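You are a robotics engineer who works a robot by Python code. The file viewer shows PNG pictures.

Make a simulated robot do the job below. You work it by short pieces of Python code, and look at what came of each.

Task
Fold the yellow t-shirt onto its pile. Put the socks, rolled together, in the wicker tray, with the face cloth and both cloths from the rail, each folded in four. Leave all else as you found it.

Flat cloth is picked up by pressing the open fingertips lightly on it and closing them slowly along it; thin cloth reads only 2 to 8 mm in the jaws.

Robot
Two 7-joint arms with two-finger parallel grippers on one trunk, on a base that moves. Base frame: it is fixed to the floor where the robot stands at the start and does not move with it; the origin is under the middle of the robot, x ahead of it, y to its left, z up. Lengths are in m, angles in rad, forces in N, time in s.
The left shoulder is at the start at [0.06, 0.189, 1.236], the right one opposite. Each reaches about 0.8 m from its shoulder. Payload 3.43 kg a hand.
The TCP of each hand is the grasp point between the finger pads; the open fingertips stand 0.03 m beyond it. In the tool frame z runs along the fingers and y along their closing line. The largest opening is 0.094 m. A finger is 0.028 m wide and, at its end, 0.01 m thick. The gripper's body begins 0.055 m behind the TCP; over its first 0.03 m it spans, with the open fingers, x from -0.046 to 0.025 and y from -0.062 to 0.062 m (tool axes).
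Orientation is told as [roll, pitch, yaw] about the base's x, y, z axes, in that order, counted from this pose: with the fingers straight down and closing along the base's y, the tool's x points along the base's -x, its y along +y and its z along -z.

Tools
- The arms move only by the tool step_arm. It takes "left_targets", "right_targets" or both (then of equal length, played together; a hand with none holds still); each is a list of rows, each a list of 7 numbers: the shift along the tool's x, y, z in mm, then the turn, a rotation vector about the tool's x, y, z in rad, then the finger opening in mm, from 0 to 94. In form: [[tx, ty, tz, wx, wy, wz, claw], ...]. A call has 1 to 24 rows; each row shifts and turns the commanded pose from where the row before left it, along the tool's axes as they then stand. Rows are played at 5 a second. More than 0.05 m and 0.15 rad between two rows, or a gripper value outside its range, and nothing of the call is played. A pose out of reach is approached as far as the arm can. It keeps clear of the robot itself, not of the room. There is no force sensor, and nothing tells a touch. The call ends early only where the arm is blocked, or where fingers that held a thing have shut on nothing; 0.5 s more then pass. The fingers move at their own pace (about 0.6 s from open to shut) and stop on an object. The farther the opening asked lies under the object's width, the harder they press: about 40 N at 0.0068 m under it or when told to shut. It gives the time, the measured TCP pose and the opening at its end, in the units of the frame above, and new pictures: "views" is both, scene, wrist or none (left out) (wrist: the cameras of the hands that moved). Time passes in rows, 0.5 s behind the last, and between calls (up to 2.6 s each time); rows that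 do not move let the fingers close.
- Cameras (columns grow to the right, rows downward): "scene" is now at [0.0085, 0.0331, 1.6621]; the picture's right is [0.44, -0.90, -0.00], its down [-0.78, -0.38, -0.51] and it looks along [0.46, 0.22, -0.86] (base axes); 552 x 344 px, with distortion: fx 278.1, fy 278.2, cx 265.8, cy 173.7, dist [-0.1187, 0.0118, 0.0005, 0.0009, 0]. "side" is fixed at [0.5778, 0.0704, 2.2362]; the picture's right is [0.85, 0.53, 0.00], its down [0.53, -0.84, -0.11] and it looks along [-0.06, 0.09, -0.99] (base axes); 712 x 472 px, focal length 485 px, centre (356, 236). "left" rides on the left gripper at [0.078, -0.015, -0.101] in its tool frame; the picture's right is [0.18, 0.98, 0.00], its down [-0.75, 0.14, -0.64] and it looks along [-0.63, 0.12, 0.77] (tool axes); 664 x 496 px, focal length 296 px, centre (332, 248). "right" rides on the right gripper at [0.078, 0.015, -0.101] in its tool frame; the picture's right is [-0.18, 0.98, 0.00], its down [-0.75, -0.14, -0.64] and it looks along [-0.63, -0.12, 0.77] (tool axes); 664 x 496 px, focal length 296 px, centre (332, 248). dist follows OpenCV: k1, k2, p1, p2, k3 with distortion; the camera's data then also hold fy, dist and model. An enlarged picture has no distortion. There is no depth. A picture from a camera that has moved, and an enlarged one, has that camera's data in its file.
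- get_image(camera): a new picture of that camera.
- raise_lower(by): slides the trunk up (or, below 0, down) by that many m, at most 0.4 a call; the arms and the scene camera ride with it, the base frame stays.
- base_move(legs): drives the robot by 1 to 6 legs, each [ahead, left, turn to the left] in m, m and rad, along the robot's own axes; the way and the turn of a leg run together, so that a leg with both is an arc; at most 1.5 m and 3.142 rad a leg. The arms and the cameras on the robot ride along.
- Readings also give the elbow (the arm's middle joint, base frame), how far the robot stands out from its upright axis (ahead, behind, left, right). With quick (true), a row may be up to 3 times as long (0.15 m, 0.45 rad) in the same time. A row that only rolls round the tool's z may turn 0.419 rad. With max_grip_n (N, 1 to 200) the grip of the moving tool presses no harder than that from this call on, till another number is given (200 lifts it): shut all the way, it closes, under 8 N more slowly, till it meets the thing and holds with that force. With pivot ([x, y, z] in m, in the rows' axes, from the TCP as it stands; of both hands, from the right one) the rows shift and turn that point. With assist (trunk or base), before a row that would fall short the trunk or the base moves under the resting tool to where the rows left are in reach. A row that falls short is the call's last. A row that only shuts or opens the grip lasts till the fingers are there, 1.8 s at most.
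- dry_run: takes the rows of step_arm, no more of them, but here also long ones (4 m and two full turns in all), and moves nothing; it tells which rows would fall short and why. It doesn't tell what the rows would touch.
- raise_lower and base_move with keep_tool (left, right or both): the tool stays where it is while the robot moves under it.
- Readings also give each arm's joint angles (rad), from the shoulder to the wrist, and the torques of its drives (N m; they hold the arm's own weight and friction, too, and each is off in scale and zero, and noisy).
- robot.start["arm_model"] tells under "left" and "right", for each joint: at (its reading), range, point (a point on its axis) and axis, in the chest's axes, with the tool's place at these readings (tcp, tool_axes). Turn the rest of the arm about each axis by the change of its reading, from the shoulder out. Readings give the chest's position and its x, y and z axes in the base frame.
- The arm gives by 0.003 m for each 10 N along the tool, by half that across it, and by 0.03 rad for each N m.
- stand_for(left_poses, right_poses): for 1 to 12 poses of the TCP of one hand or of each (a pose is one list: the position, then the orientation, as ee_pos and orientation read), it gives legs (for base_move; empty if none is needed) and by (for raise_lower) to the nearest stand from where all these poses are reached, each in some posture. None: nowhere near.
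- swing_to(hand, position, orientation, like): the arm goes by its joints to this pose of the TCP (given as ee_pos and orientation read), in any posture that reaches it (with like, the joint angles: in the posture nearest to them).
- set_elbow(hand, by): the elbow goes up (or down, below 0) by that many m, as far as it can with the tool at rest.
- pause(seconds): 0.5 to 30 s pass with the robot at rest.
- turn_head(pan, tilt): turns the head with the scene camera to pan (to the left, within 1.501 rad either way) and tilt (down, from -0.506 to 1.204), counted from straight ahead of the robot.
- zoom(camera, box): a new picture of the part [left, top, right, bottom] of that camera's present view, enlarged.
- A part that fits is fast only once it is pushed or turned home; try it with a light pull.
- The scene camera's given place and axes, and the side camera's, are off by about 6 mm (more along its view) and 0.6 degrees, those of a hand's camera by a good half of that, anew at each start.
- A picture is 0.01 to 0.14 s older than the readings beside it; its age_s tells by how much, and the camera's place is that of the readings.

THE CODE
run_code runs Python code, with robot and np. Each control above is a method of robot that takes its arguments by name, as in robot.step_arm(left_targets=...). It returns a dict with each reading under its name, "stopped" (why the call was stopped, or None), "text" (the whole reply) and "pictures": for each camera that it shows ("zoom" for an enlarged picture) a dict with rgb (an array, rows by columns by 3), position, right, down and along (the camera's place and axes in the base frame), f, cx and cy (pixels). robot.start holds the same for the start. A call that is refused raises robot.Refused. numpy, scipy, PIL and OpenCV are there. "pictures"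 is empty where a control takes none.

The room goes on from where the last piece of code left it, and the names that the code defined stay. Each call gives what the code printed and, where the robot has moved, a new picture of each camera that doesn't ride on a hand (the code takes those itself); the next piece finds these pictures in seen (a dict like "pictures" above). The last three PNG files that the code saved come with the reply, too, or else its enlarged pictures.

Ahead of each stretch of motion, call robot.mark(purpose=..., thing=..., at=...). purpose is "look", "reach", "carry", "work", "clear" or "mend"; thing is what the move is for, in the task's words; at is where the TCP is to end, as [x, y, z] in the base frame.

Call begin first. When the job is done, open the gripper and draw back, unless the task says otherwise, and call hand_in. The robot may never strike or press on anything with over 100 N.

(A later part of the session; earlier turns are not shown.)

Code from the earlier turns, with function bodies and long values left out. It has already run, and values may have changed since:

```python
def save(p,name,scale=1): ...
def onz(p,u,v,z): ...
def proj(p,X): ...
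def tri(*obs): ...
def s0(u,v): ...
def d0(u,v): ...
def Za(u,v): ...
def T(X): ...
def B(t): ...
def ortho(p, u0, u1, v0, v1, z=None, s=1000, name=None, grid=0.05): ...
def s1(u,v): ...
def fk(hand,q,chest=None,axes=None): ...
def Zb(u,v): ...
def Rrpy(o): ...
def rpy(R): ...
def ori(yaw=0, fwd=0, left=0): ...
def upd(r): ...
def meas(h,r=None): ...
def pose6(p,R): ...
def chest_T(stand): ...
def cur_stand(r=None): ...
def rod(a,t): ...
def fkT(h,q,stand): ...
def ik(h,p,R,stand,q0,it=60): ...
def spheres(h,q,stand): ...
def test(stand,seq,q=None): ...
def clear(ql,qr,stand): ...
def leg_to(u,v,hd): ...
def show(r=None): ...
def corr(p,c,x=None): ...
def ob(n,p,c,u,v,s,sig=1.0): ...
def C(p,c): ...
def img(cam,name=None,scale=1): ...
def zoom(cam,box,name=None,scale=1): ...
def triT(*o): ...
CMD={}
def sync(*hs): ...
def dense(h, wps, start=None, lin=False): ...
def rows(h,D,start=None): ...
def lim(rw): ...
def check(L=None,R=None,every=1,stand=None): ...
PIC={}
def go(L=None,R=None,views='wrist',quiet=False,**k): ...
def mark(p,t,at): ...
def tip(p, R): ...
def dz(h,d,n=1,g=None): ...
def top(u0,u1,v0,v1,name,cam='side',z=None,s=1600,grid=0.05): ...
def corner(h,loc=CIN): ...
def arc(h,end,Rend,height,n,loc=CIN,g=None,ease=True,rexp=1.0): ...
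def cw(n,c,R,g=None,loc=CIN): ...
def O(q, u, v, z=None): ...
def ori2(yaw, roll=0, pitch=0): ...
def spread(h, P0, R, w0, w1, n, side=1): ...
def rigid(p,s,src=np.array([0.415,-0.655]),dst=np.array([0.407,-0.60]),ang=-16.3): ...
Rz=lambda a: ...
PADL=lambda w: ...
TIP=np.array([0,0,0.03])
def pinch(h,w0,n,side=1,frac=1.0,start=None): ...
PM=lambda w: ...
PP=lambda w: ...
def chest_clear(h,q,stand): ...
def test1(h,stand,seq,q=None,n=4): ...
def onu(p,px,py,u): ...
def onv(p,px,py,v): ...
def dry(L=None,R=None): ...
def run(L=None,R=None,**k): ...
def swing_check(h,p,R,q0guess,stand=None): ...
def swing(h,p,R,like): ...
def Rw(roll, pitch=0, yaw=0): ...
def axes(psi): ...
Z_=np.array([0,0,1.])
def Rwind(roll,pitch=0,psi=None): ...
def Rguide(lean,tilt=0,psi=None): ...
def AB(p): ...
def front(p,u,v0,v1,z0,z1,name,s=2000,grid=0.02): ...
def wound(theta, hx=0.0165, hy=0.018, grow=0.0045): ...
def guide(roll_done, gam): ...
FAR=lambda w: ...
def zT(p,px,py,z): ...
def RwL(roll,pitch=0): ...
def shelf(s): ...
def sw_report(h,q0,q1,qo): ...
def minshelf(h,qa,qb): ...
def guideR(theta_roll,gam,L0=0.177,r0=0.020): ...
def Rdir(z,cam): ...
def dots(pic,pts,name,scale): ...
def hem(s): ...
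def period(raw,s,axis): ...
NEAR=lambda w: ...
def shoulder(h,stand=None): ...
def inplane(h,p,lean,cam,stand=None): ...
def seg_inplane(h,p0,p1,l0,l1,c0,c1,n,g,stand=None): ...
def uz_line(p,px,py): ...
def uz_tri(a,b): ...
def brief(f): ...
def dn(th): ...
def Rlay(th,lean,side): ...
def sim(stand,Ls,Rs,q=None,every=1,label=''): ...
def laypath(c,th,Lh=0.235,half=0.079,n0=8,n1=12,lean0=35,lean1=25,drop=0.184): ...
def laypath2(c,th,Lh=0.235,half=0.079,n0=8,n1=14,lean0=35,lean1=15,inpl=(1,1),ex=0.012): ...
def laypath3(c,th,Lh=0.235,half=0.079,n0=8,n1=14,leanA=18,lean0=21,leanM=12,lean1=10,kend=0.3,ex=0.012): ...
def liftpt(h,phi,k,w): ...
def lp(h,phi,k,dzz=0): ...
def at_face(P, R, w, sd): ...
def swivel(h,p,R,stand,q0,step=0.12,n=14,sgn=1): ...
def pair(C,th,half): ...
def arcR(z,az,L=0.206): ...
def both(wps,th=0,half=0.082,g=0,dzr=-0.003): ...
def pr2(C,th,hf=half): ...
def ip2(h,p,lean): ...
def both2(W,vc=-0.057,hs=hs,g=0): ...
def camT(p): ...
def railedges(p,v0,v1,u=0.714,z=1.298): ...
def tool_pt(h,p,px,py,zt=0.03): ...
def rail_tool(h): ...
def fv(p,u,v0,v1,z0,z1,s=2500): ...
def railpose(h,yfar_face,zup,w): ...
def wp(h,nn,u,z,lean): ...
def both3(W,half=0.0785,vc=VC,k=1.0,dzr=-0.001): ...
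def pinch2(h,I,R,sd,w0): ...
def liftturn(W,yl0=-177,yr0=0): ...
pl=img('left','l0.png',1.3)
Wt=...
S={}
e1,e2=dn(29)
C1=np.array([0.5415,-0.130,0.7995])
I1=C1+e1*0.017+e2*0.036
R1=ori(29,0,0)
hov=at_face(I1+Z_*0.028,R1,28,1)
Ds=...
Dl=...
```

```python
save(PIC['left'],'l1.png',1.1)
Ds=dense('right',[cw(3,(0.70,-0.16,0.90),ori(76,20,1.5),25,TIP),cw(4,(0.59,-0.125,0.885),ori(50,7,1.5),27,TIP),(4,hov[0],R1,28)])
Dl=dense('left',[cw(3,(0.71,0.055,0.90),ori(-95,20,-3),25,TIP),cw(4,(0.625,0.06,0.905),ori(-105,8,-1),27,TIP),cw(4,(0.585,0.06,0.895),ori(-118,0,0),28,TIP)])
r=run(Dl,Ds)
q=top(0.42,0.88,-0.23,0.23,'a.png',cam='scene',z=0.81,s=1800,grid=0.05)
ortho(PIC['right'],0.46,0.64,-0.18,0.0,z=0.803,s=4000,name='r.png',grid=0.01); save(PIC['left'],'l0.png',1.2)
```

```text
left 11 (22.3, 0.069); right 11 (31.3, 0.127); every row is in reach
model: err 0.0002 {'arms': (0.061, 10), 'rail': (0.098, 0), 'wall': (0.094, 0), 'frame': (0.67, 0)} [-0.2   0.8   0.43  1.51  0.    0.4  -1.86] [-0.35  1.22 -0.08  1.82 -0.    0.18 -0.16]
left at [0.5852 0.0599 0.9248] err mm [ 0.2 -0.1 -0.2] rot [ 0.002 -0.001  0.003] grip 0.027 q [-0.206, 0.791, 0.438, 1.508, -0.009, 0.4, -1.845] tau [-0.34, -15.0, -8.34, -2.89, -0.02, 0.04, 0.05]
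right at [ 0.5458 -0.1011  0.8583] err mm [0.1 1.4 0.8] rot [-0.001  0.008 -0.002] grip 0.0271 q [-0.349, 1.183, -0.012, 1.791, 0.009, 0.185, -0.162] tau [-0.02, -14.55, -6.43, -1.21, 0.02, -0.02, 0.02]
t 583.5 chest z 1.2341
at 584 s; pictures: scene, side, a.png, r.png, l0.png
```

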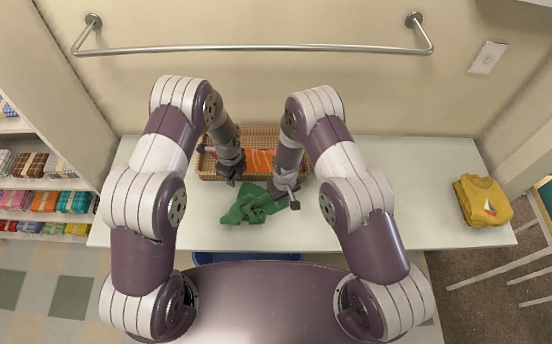

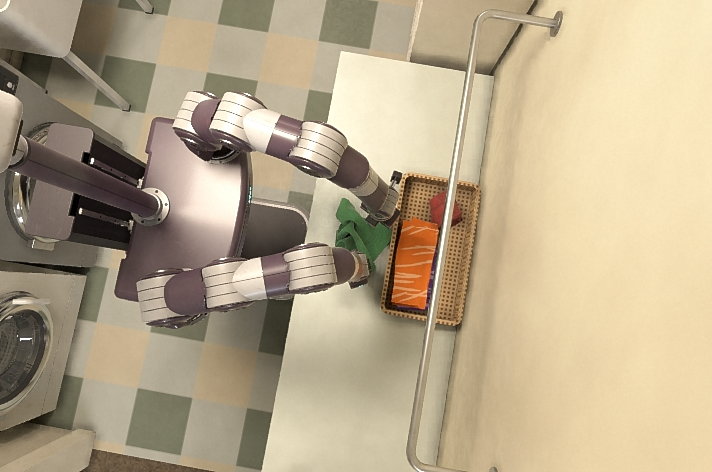

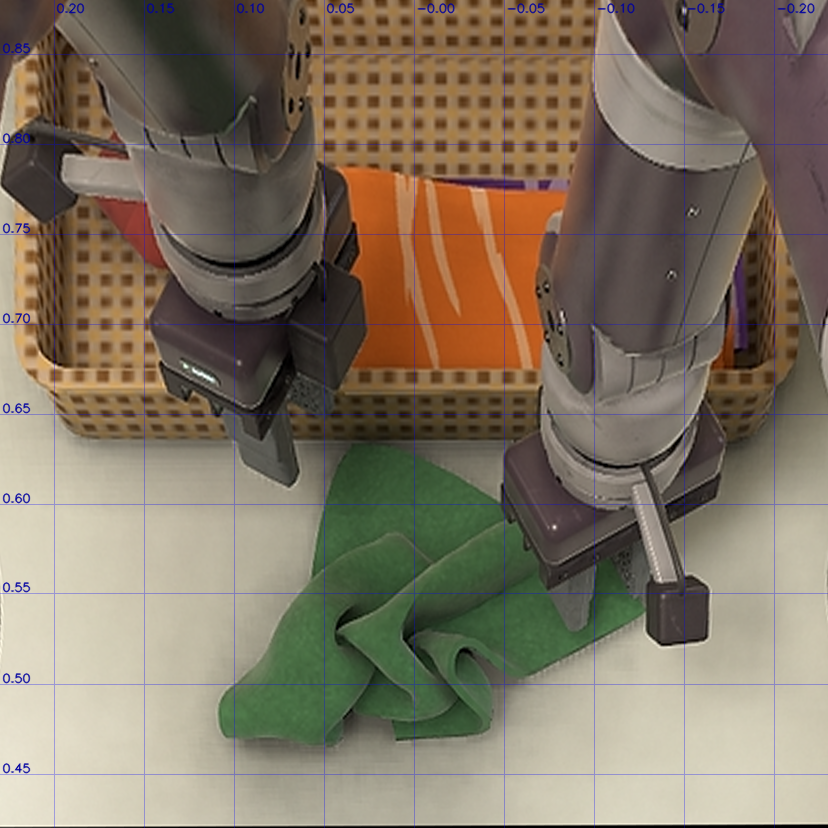

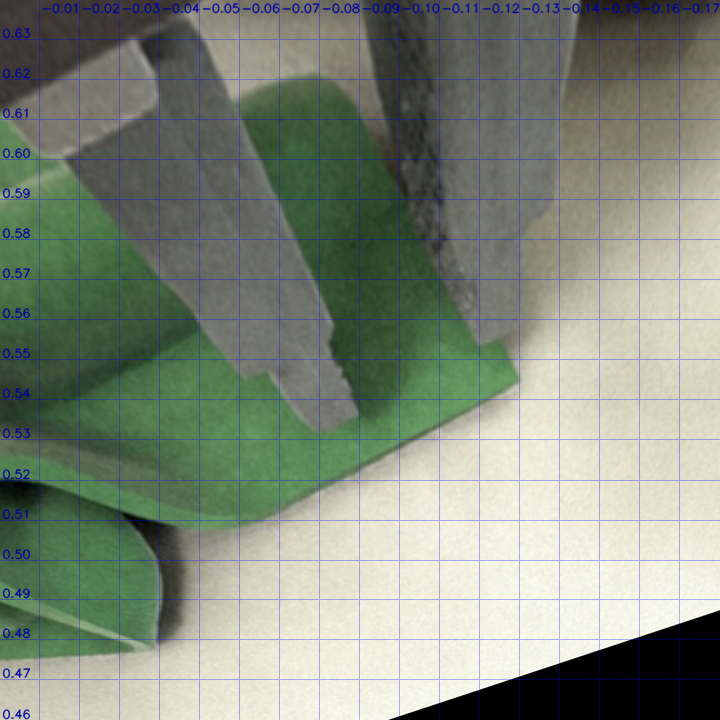

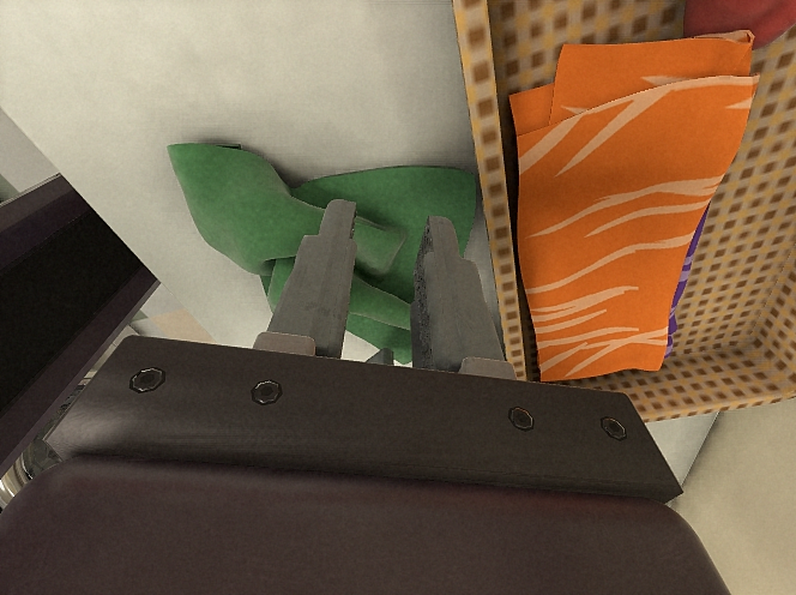

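```python
z1=zoom('left',(300,100,440,220),'a.png',1.5)
z2=zoom('left',(120,90,280,230),'b.png',1.5)
z3=zoom('right',(200,100,500,330),'c.png',1.5)
```

```text
at 584 s; pictures: a.png, b.png, c.png
```

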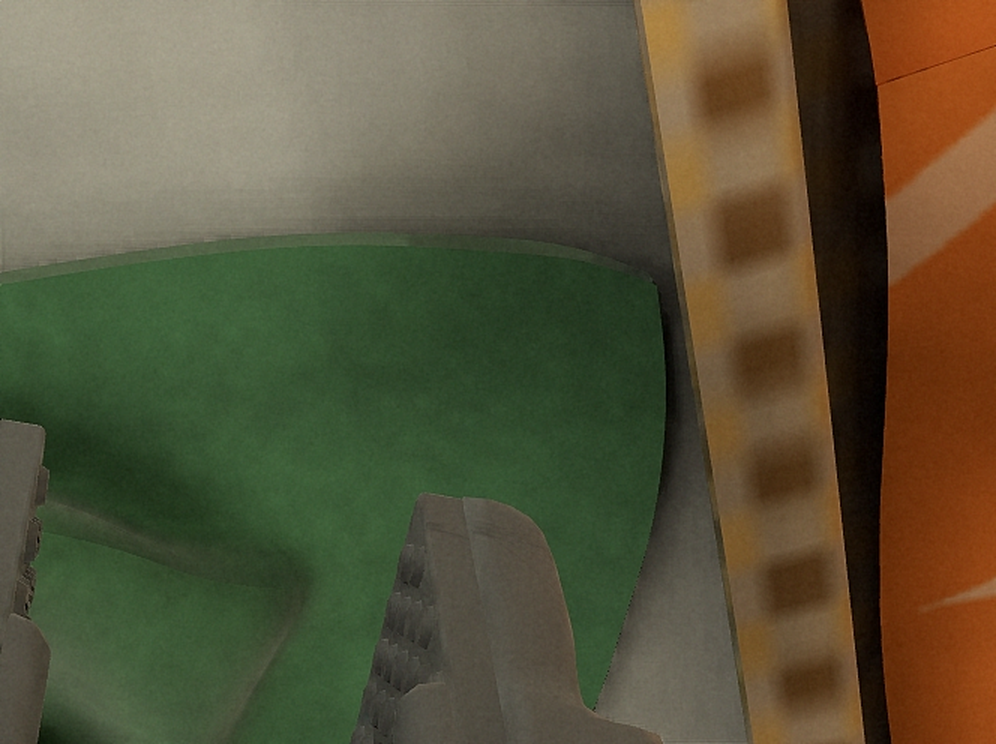

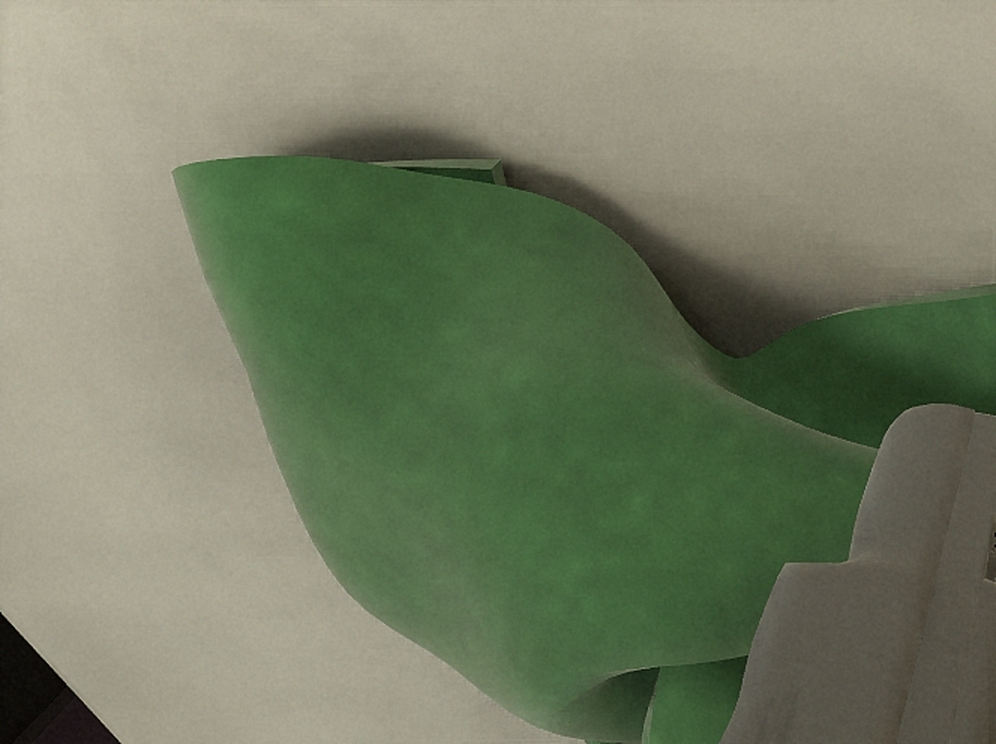

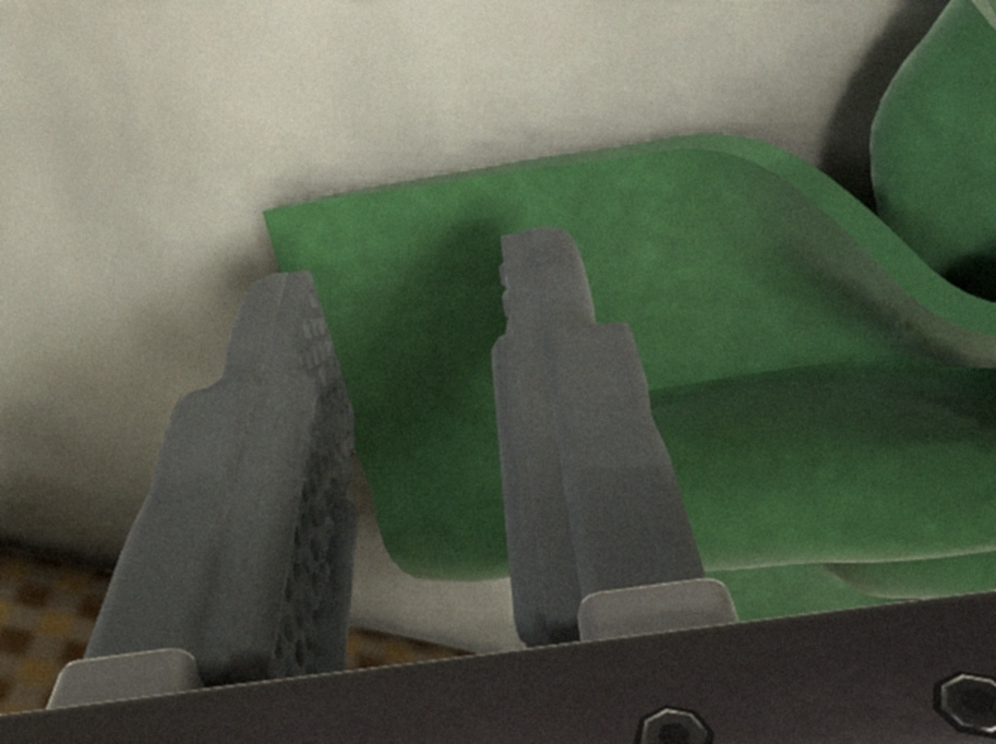

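```python
C1=np.array([0.5445,-0.130,0.7998]); I1=C1+e1*0.017+e2*0.036
mark('reach','face cloth',tuple(I1+Z_*0.03))
D=pinch2('right',I1,R1,1,28)
r=run(None,D,max_grip_n=25)
save(PIC['right'],'r1.png',1.1)
if r['right_grip_width']>0.0025:
    mark('work','face cloth',(0.478,-0.185,0.865))
    Ds=dense('right',[cw(4,(0.505,-0.135,0.835),ori(42,0,0),0,TIP),cw(5,(0.474,-0.182,0.832),ori(58,0,0),0,TIP)])
    r=run(None,Ds)
    q=top(0.40,0.68,-0.25,0.15,'a.png',cam='scene',z=0.805,s=2400,grid=0.02)
    pl=img('left','l0.png',1.3)
```

```text
right 14 (15.3, 0.0); every row is in reach
model: err 0.0001 {'arms': (0.051, 13), 'rail': (0.128, 0), 'wall': (0.217, 0), 'frame': (0.751, 0)} [-0.21  0.79  0.44  1.51 -0.01  0.4  -1.84] [-0.38  1.19 -0.01  1.79 -0.    0.17 -0.12]
right at [ 0.5384 -0.0902  0.8546] err mm [-0.2  1.4 -0.2] rot [ 0.001  0.005 -0.006] grip 0.0042 q [-0.38, 1.182, 0.007, 1.787, 0.01, 0.168, -0.131] tau [-0.65, -13.96, -6.52, -1.42, -0.07, -0.03, 0.02]
t 587.4 chest z 1.2344
right 9 (15.1, 0.057); every row is in reach
model: err 0.0002 {'arms': (0.055, 0), 'rail': (0.129, 0), 'wall': (0.219, 0), 'frame': (0.7, 8)} [-0.21  0.79  0.44  1.51 -0.01  0.4  -1.84] [-0.18  1.05  0.15  2.06  0.   -0.12 -0.83]
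right at [ 0.4742 -0.1812  0.8621] err mm [0.2 0.8 0.1] rot [-0.005  0.002  0.001] grip 0.0042 q [-0.183, 1.031, 0.171, 2.061, 0.042, -0.12, -0.869] tau [-0.75, -12.33, -5.17, 0.42, -0.13, -0.01, -0.04]
t 589.7 chest z 1.2344
at 590 s; pictures: scene, side, r1.png, a.png, l0.png
```

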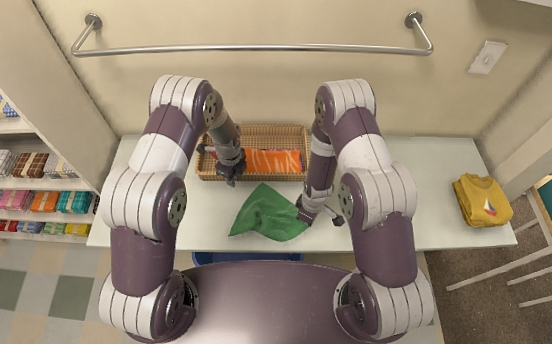

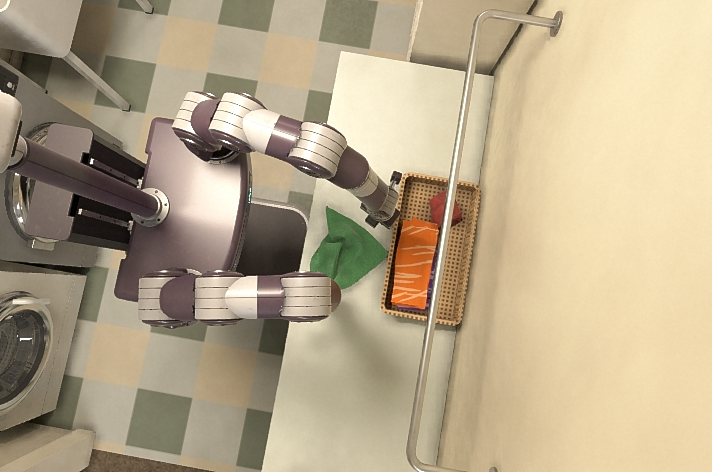

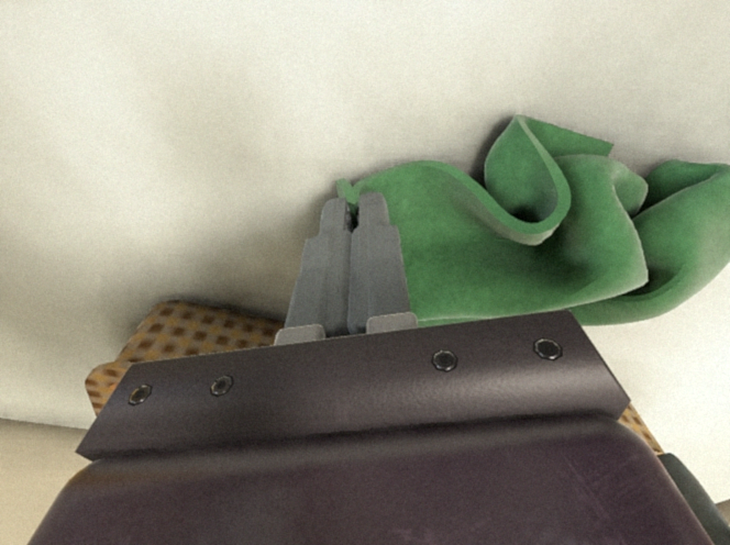

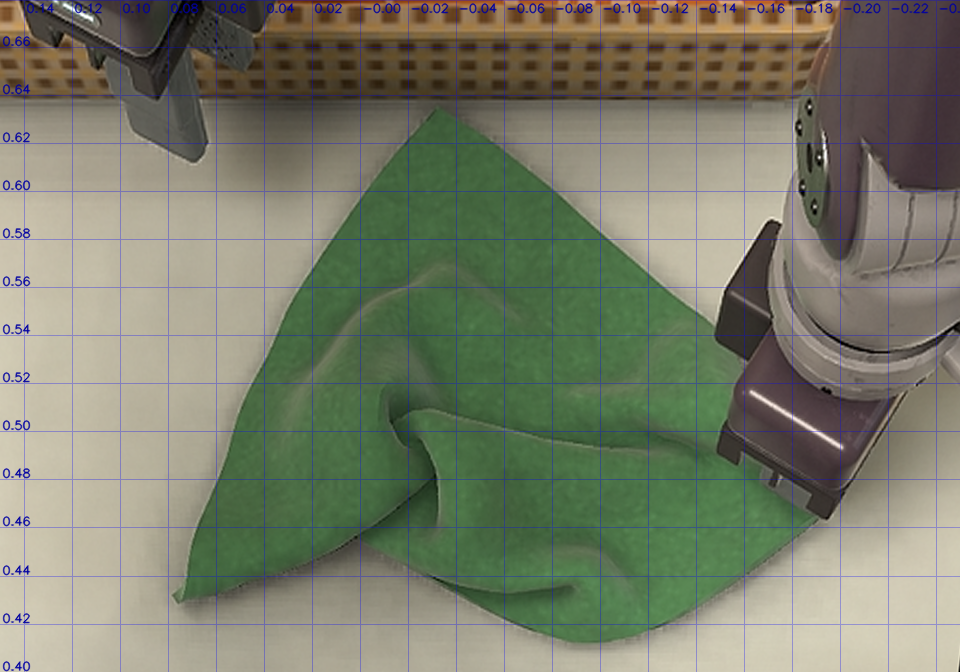

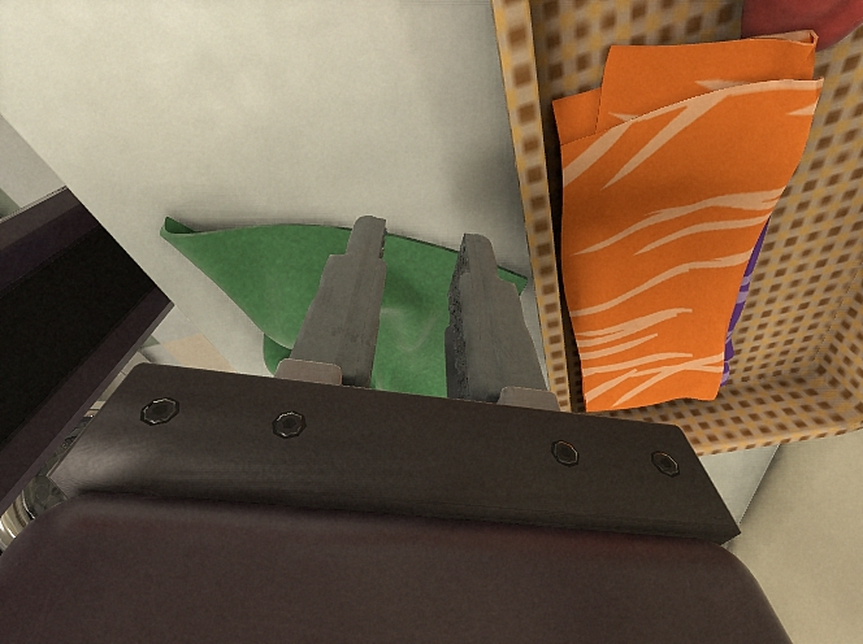

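```python
mark('work','face cloth',(0.448,-0.242,0.865))
Ds=dense('right',[cw(4,(0.458,-0.217,0.834),ori(69,0,0),0,TIP),cw(3,(0.447,-0.242,0.835),ori(76,0,0),0,TIP)])
Dl=dense('left',[cw(4,(0.58,-0.02,0.875),ori(-120,0,0),28,TIP),cw(3,(0.572,-0.075,0.852),ori(-122,0,0),28,TIP)])
r=run(Dl,Ds)
q=top(0.36,0.68,-0.29,0.11,'a.png',cam='scene',z=0.805,s=2400,grid=0.02)
save(PIC['left'],'l0.png',1.2); ortho(PIC['left'],0.49,0.66,-0.19,0.0,z=0.803,s=4000,name='l.png',grid=0.01)
```

```text
left 7 (21.1, 0.012); right 7 (9.9, 0.048); every row is in reach
model: err 0.0 {'arms': (0.086, 5), 'rail': (0.13, 0), 'wall': (0.218, 0), 'frame': (0.635, 6)} [-0.5   1.01  0.38  1.29  0.    0.46 -1.63] [ 0.02  1.01  0.22  2.15  0.   -0.23 -1.35]
left at [ 0.5711 -0.0768  0.882 ] err mm [-0.9 -1.8  0. ] rot [ 0.002 -0.    -0.   ] grip 0.027 q [-0.513, 1.004, 0.384, 1.29, -0.003, 0.464, -1.616] tau [0.18, -17.26, -8.31, -2.65, 0.06, -0.05, 0.0]
right at [ 0.4469 -0.2416  0.865 ] err mm [-0.1  0.4  0. ] rot [ 0.003  0.004 -0.006] grip 0.0041 q [0.026, 0.988, 0.241, 2.14, -0.007, -0.222, -1.339] tau [-0.86, -11.5, -4.66, 0.59, -0.01, 0.08, -0.1]
t 591.7 chest z 1.2341
at 592 s; pictures: scene, side, a.png, l0.png, l.png
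```

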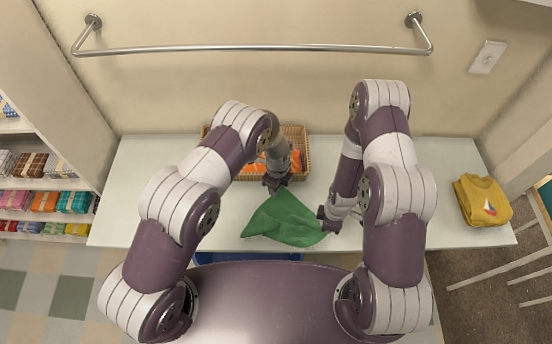

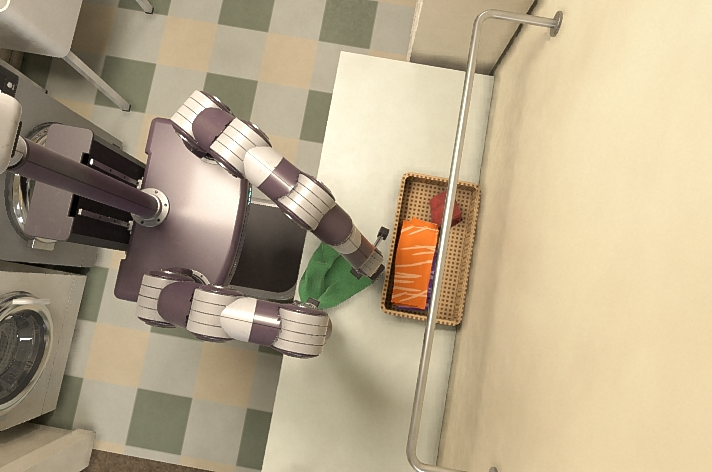

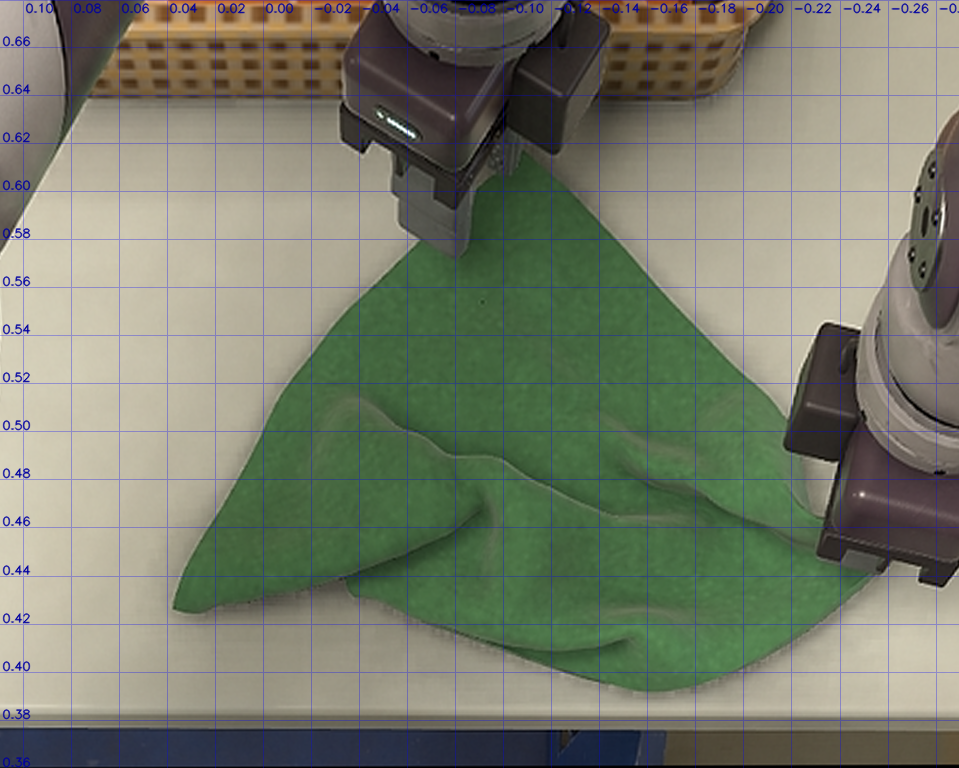

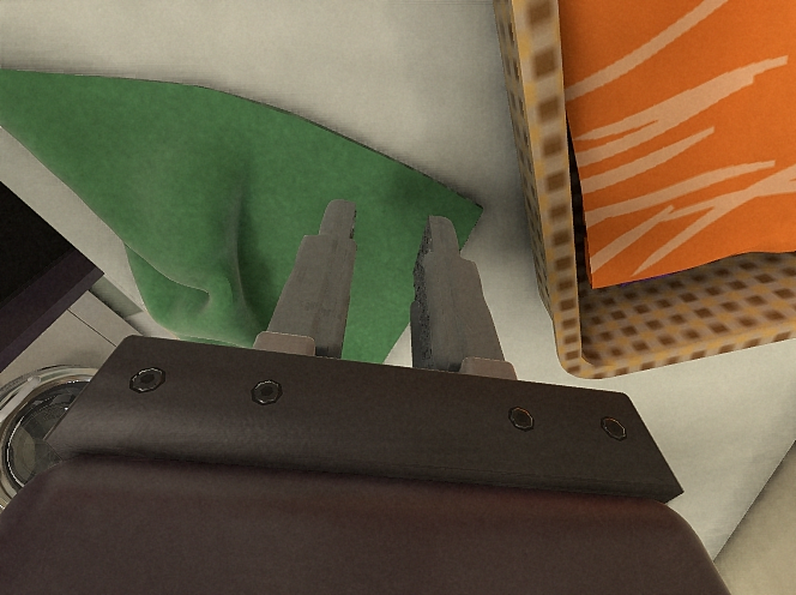

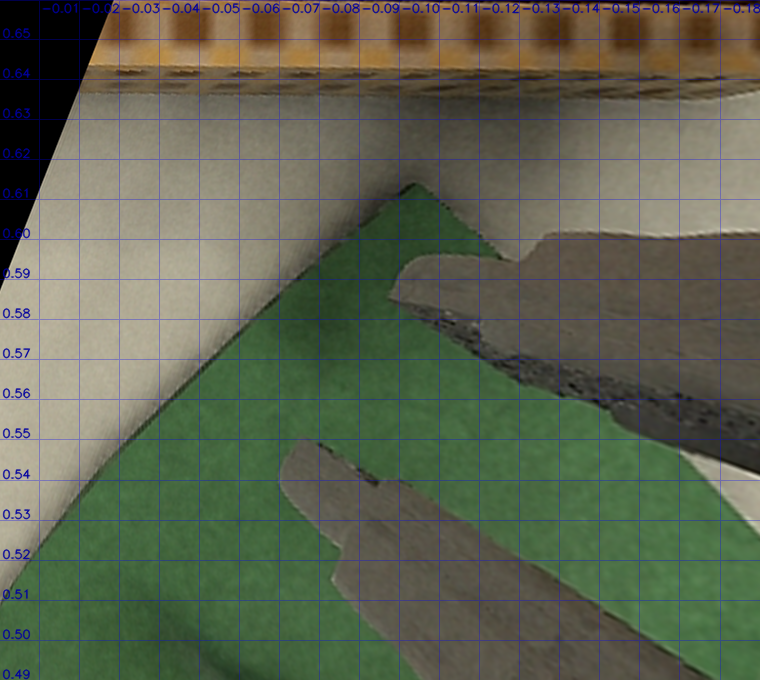

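```python
eh=dn(223)[0]; es=dn(133)[0]
C2=np.array([0.614,-0.1035,0.799]); I2=C2+eh*0.017+es*0.036; R2=ori(-137,0,0)
mark('reach','face cloth',tuple(I2+Z_*0.03))
h0=at_face(I2+Z_*0.032,ori(-130,0,0),28,-1)
D=[h0]+pinch2('left',I2,R2,-1,28)
r=run(D,None,max_grip_n=25)
save(PIC['left'],'l0.png',1.2)
q=top(0.36,0.68,-0.29,0.11,'a.png',cam='scene',z=0.805,s=2400,grid=0.02)
print(corner('left',TIP),corner('right',TIP))
```

```text
left 15 (34.7, 0.14); every row is in reach
model: err 0.0001 {'arms': (0.083, 0), 'rail': (0.155, 0), 'wall': (0.2, 1), 'frame': (0.634, 0)} [-0.53  1.12  0.37  1.19  0.    0.47 -1.86] [ 0.03  0.99  0.24  2.14 -0.01 -0.22 -1.34]
left at [ 0.5735 -0.0917  0.854 ] err mm [-0.5 -1.9 -0. ] rot [ 0.001  0.004 -0.003] grip 0.0042 q [-0.538, 1.114, 0.365, 1.187, 0.0, 0.478, -1.859] tau [0.56, -17.34, -8.74, -2.79, 0.1, 0.03, -0.01]
t 595.2 chest z 1.234
[ 0.5734 -0.0917  0.824 ] [ 0.4466 -0.2415  0.8351]
at 595 s; pictures: scene, side, l0.png, a.png
```

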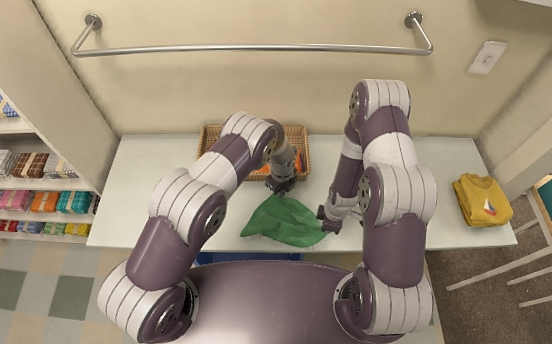

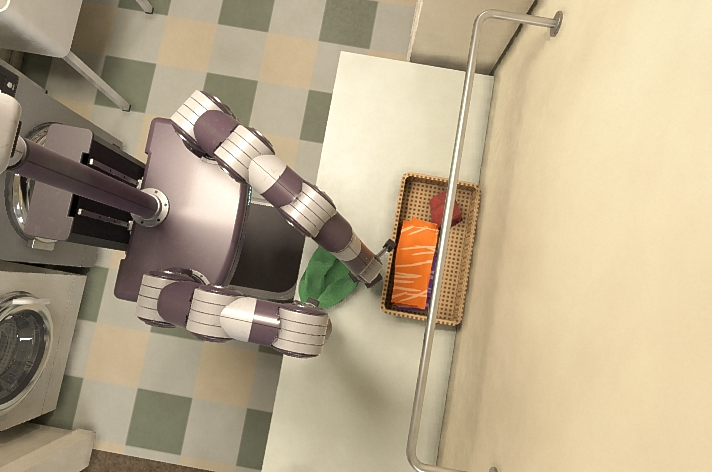

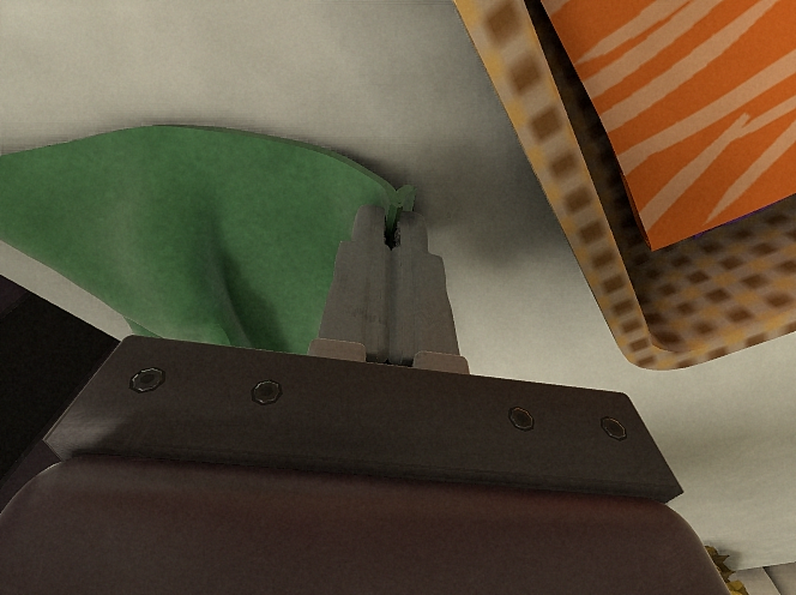

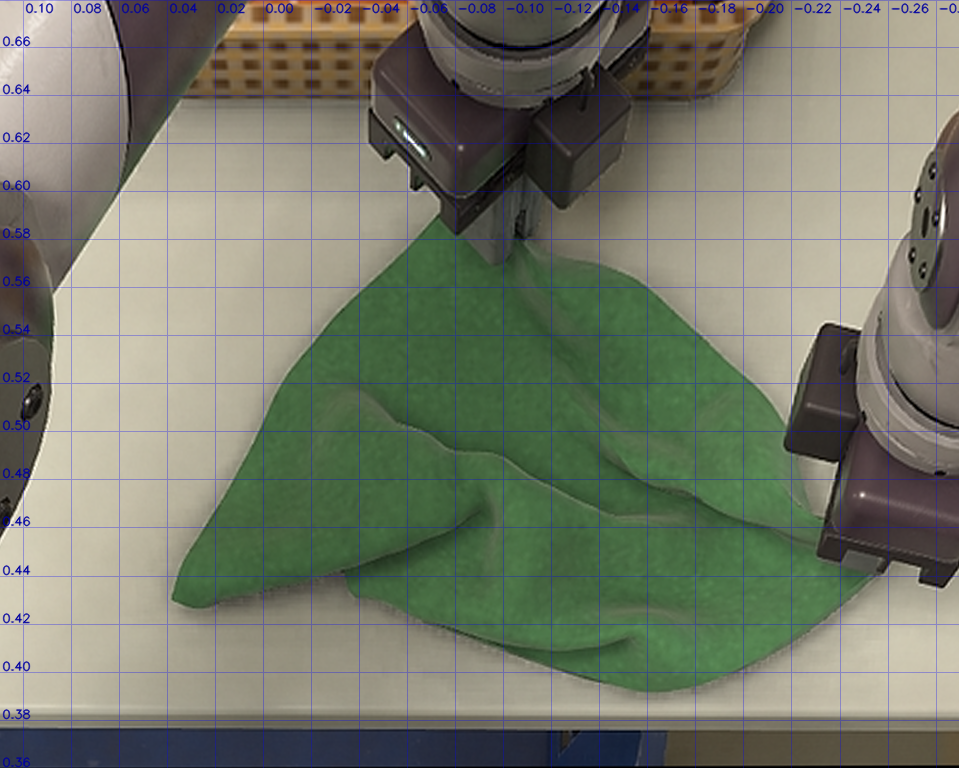

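```python
def hangW(W):
    L=[];R=[]
    for n,az,C,half,yl,yr,lean in W:
        pr,pl=pair(C,az,half); pr=pr-Z_*0.001
        def Rh(h,p,yaw):
            a=p-shoulder(h); a[2]=0; a/=np.linalg.norm(a)
            return ori(yaw,lean*a[0],lean*a[1])
        L.append(cw(n,pl,Rh('left',pl,yl),0,TIP)); R.append(cw(n,pr,Rh('right',pr,yr),0,TIP))
    return dense('left',L),dense('right',R)
W=[(3,55,(0.513,-0.155,0.885),0.100,-128,72,0),(4,72,(0.535,-0.11,0.995),0.102,-108,78,3),(5,90,(0.595,-0.055,1.07),0.103,-90,90,12)]
Dl,Ds=hangW(W)
sim(cur_stand(),Dl,Ds,every=2)
mark('work','face cloth',(0.59,-0.055,1.10))
r=run(Dl,Ds)
q=zoom('scene',(190,110,350,240),'a.png',1.7)
save(PIC['left'],'l0.png',1.2); save(PIC['right'],'r0.png',1.2)
```

```text
0 L [-0.52  1.05  0.38  1.24  0.    0.48 -1.82] R [ 0.02  0.95  0.23  2.16  0.   -0.2  -1.32] [0.0, 0.0] {'arms': 0.082, 'rail': 0.158, 'wall': 0.217, 'frame': 0.636} ch 0.133 0.113 shelf 0.517 hem 0.077
 2 L [-0.5   0.91  0.39  1.35  0.    0.49 -1.74] R [-0.    0.84  0.19  2.22  0.01 -0.11 -1.26] [0.0, 0.0] {'arms': 0.086, 'rail': 0.15, 'wall': 0.227, 'frame': 0.641} ch 0.16 0.116 shelf 0.51 hem 0.062
 4 L [-0.45  0.71  0.41  1.51  0.    0.49 -1.61] R [-0.04  0.69  0.12  2.28  0.    0.03 -1.27] [0.0, 0.0] {'arms': 0.099, 'rail': 0.134, 'wall': 0.237, 'frame': 0.645} ch 0.182 0.127 shelf 0.49 hem 0.067
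 6 L [-0.38  0.53  0.4   1.64  0.    0.52 -1.51] R [-0.09  0.58  0.02  2.26 -0.    0.23 -1.27] [0.0, 0.0] {'arms': 0.115, 'rail': 0.117, 'wall': 0.236, 'frame': 0.652} ch 0.179 0.146 shelf 0.47 hem 0.065
 8 L [-0.31  0.41  0.4   1.72  0.    0.5  -1.45] R [-0.14  0.53 -0.03  2.2  -0.    0.32 -1.31] [0.0, 0.0] {'arms': 0.122, 'rail': 0.115, 'wall': 0.234, 'frame': 0.66} ch 0.182 0.166 shelf 0.443 hem 0.063
 10 L [-0.25  0.34  0.38  1.75  0.    0.49 -1.39] R [-0.17  0.54 -0.09  2.11 -0.    0.4  -1.36] [0.0, 0.0] {'arms': 0.127, 'rail': 0.112, 'wall': 0.225, 'frame': 0.67} ch 0.195 0.192 shelf 0.419 hem 0.054
 11 L [-0.22  0.32  0.38  1.75  0.    0.48 -1.35] R [-0.19  0.56 -0.11  2.05 -0.    0.43 -1.38] [0.0, 0.0] {'arms': 0.128, 'rail': 0.107, 'wall': 0.219, 'frame': 0.677} ch 0.204 0.208 shelf 0.409 hem 0.048
left 12 (34.3, 0.088); right 12 (34.4, 0.052); every row is in reach
model: err 0.0 {'arms': (0.082, 0), 'rail': (0.107, 11), 'wall': (0.217, 0), 'frame': (0.636, 0)} [-0.22  0.32  0.38  1.75  0.    0.48 -1.35] [-0.19  0.56 -0.11  2.05 -0.    0.43 -1.38]
left at [0.5897 0.0486 1.0998] err mm [ 0.8 -0.8  0.5] rot [ 0.001  0.003 -0.001] grip 0.0041 q [-0.23, 0.309, 0.384, 1.747, -0.007, 0.494, -1.339] tau [-0.2, -12.78, -8.74, -4.01, 0.06, -0.38, 0.03]
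right at [ 0.5904 -0.1588  1.0986] err mm [1.5 0.4 0.3] rot [ 0.003  0.005 -0.001] grip 0.0041 q [-0.18, 0.538, -0.066, 2.03, 0.01, 0.435, -1.398] tau [-0.1, -11.51, -7.2, -3.33, -0.05, -0.26, -0.05]
t 598.1 chest z 1.2341
at 598 s; pictures: scene, side, a.png, l0.png, r0.png
```

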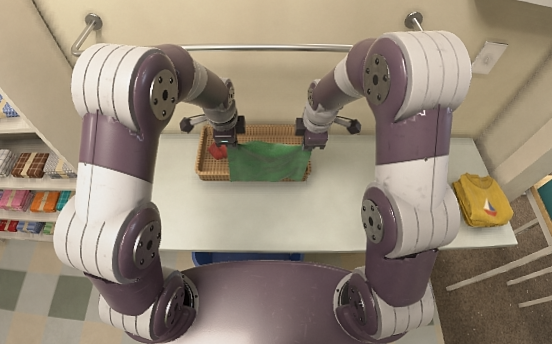

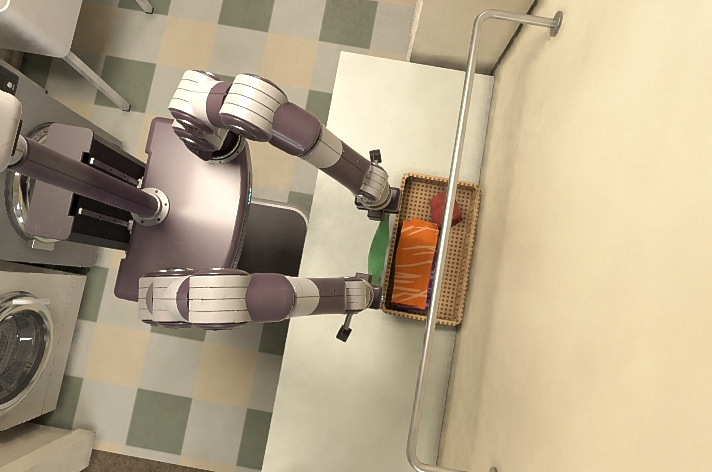

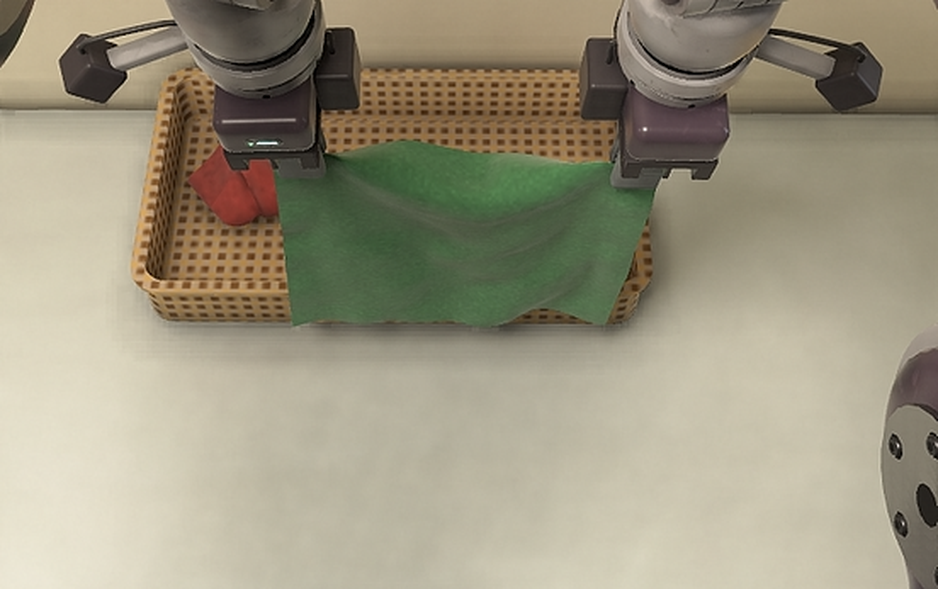

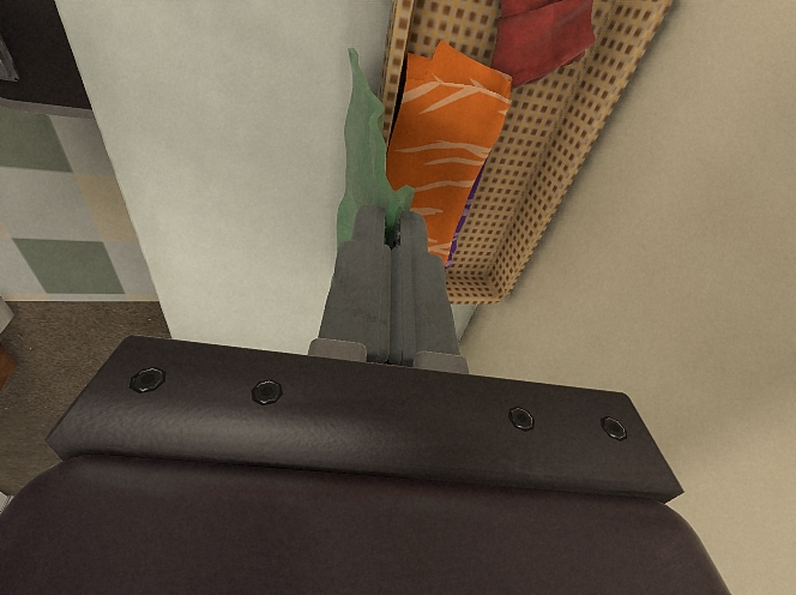

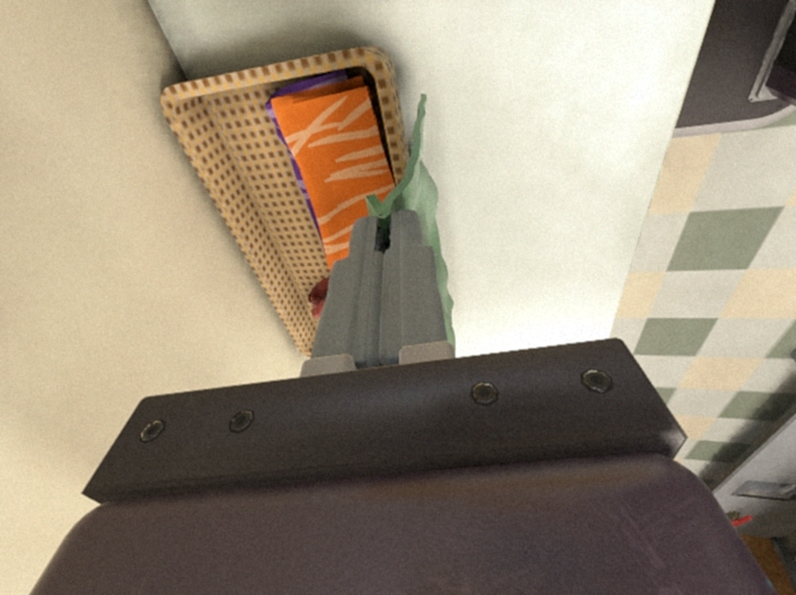

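```python
bl=triT((q,293/1.7,326/1.7),(PIC['left'],351/1.2,47/1.2)); br=triT((q,607/1.7,323/1.7),(PIC['right'],423/1.2,94/1.2))
print(bl,br,corner('left',TIP),corner('right',TIP))
front(q,0.595,-0.22,0.11,0.80,1.12,'a.png',s=2400)
```

```text
(array([0.5985, 0.0772, 0.863 ]), [0.0041, 0.0041]) (array([ 0.6099, -0.1646,  0.8564]), [0.0019, 0.0019]) [0.5957 0.0473 1.0704] [ 0.5964 -0.1575  1.0692]
at 598 s; pictures: a.png
```

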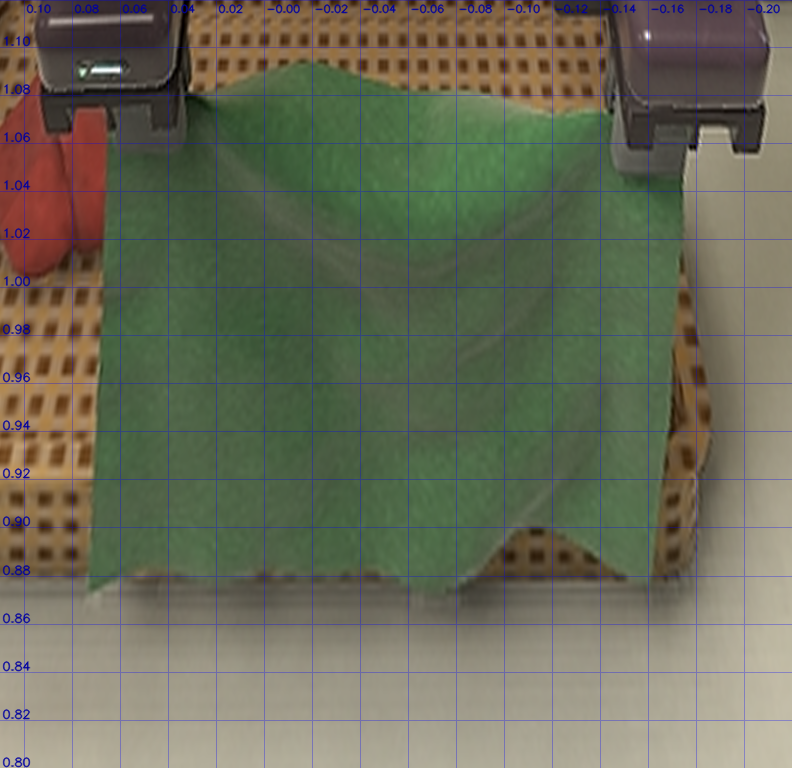

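```python
def layW(W,vc):
    L=[];R=[]
    for n,u,z,lean,half,*o in W:
        v=o[0] if o else vc
        for h,sd,Lst in (('left',1,L),('right',-1,R)):
            p=np.array([u,v+sd*half,z+(0.001 if h=='right' else 0)])
            Lst.append(cw(n,p,ip2(h,p,lean),0,TIP))
    return dense('left',L),dense('right',R)
W=[(3,0.612,1.032,12,0.106),(2,0.600,1.011,10,0.107),(2,0.575,0.995,8,0.107),(2,0.545,0.970,6,0.107),(2,0.508,0.936,3,0.107),(3,0.462,0.895,0,0.107),(2,0.470,0.880,0,0.107),(2,0.498,0.872,0,0.107),(2,0.525,0.858,0,0.107)]
Dl,Ds=layW(W,-0.055)
sim(cur_stand(),Dl,Ds,every=3)
mark('work','face cloth',(0.525,-0.055,0.888))
r=run(Dl,Ds)
q=top(0.42,0.66,-0.23,0.13,'a.png',cam='scene',z=0.803,s=2600,grid=0.02)
save(PIC['left'],'l0.png',1.2); save(PIC['right'],'r0.png',1.2)
```

```text
0 L [-0.21  0.36  0.39  1.71  0.    0.47 -1.36] R [-0.18  0.59 -0.06  1.99  0.    0.41 -1.4 ] [0.0, 0.0] {'arms': 0.13, 'rail': 0.101, 'wall': 0.209, 'frame': 0.675} ch 0.213 0.218 shelf 0.407 hem 0.038
 3 L [-0.21  0.44  0.42  1.68  0.    0.41 -1.37] R [-0.17  0.67 -0.03  1.96 -0.    0.35 -1.4 ] [0.0002, 0.0002] {'arms': 0.134, 'rail': 0.101, 'wall': 0.205, 'frame': 0.673} ch 0.217 0.222 shelf 0.405 hem 0.034
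 6 L [-0.22  0.44  0.47  1.74  0.    0.36 -1.35] R [-0.18  0.67  0.01  2.03 -0.    0.29 -1.39] [0.0, 0.0] {'arms': 0.126, 'rail': 0.129, 'wall': 0.232, 'frame': 0.676} ch 0.189 0.194 shelf 0.407 hem 0.061
 9 L [-0.25  0.45  0.55  1.81  0.    0.24 -1.32] R [-0.21  0.7   0.09  2.12 -0.    0.16 -1.36] [0.0, 0.0] {'arms': 0.11, 'rail': 0.17, 'wall': 0.274, 'frame': 0.683} ch 0.146 0.151 shelf 0.414 hem 0.103
 12 L [-0.3   0.5   0.66  1.87  0.    0.1  -1.27] R [-0.25  0.77  0.18  2.18  0.   -0.01 -1.33] [0.0, 0.0002] {'arms': 0.084, 'rail': 0.188, 'wall': 0.324, 'frame': 0.694} ch 0.096 0.101 shelf 0.427 hem 0.159
 15 L [-0.3   0.59  0.67  1.81  0.01  0.07 -1.28] R [-0.25  0.85  0.2   2.12  0.01 -0.03 -1.33] [0.0001, 0.0001] {'arms': 0.076, 'rail': 0.175, 'wall': 0.323, 'frame': 0.694} ch 0.097 0.102 shelf 0.427 hem 0.166
 18 L [-0.26  0.71  0.61  1.66  0.01  0.17 -1.31] R [-0.22  0.95  0.15  1.97 -0.    0.07 -1.35] [0.0, 0.0] {'arms': 0.085, 'rail': 0.153, 'wall': 0.281, 'frame': 0.686} ch 0.138 0.143 shelf 0.418 hem 0.135
 19 L [-0.25  0.75  0.59  1.6   0.    0.19 -1.32] R [-0.21  0.99  0.13  1.91 -0.    0.11 -1.36] [0.0, 0.0] {'arms': 0.087, 'rail': 0.146, 'wall': 0.268, 'frame': 0.684} ch 0.152 0.157 shelf 0.416 hem 0.128
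left 20 (24.7, 0.026); right 20 (24.7, 0.026); every row is in reach
model: err 0.0002 {'arms': (0.076, 14), 'rail': (0.098, 1), 'wall': (0.202, 2), 'frame': (0.673, 2)} [-0.25  0.75  0.59  1.6   0.    0.19 -1.32] [-0.21  0.99  0.13  1.91 -0.    0.11 -1.36]
left at [0.5252 0.051  0.8889] err mm [ 0.2 -1.   0.9] rot [ 0.002  0.002 -0.002] grip 0.0041 q [-0.264, 0.744, 0.599, 1.606, -0.01, 0.194, -1.3] tau [-0.15, -13.75, -6.97, -1.38, 0.01, 0.06, 0.09]
right at [ 0.5253 -0.1618  0.8883] err mm [ 0.3  0.2 -0.7] rot [ 0.     0.004 -0.005] grip 0.004 q [-0.208, 1.007, 0.091, 1.948, -0.005, 0.098, -1.349] tau [-0.52, -13.44, -5.93, -0.77, -0.11, 0.09, 0.02]
t 602.5 chest z 1.2342
at 603 s; pictures: scene, side, a.png, l0.png, r0.png
```

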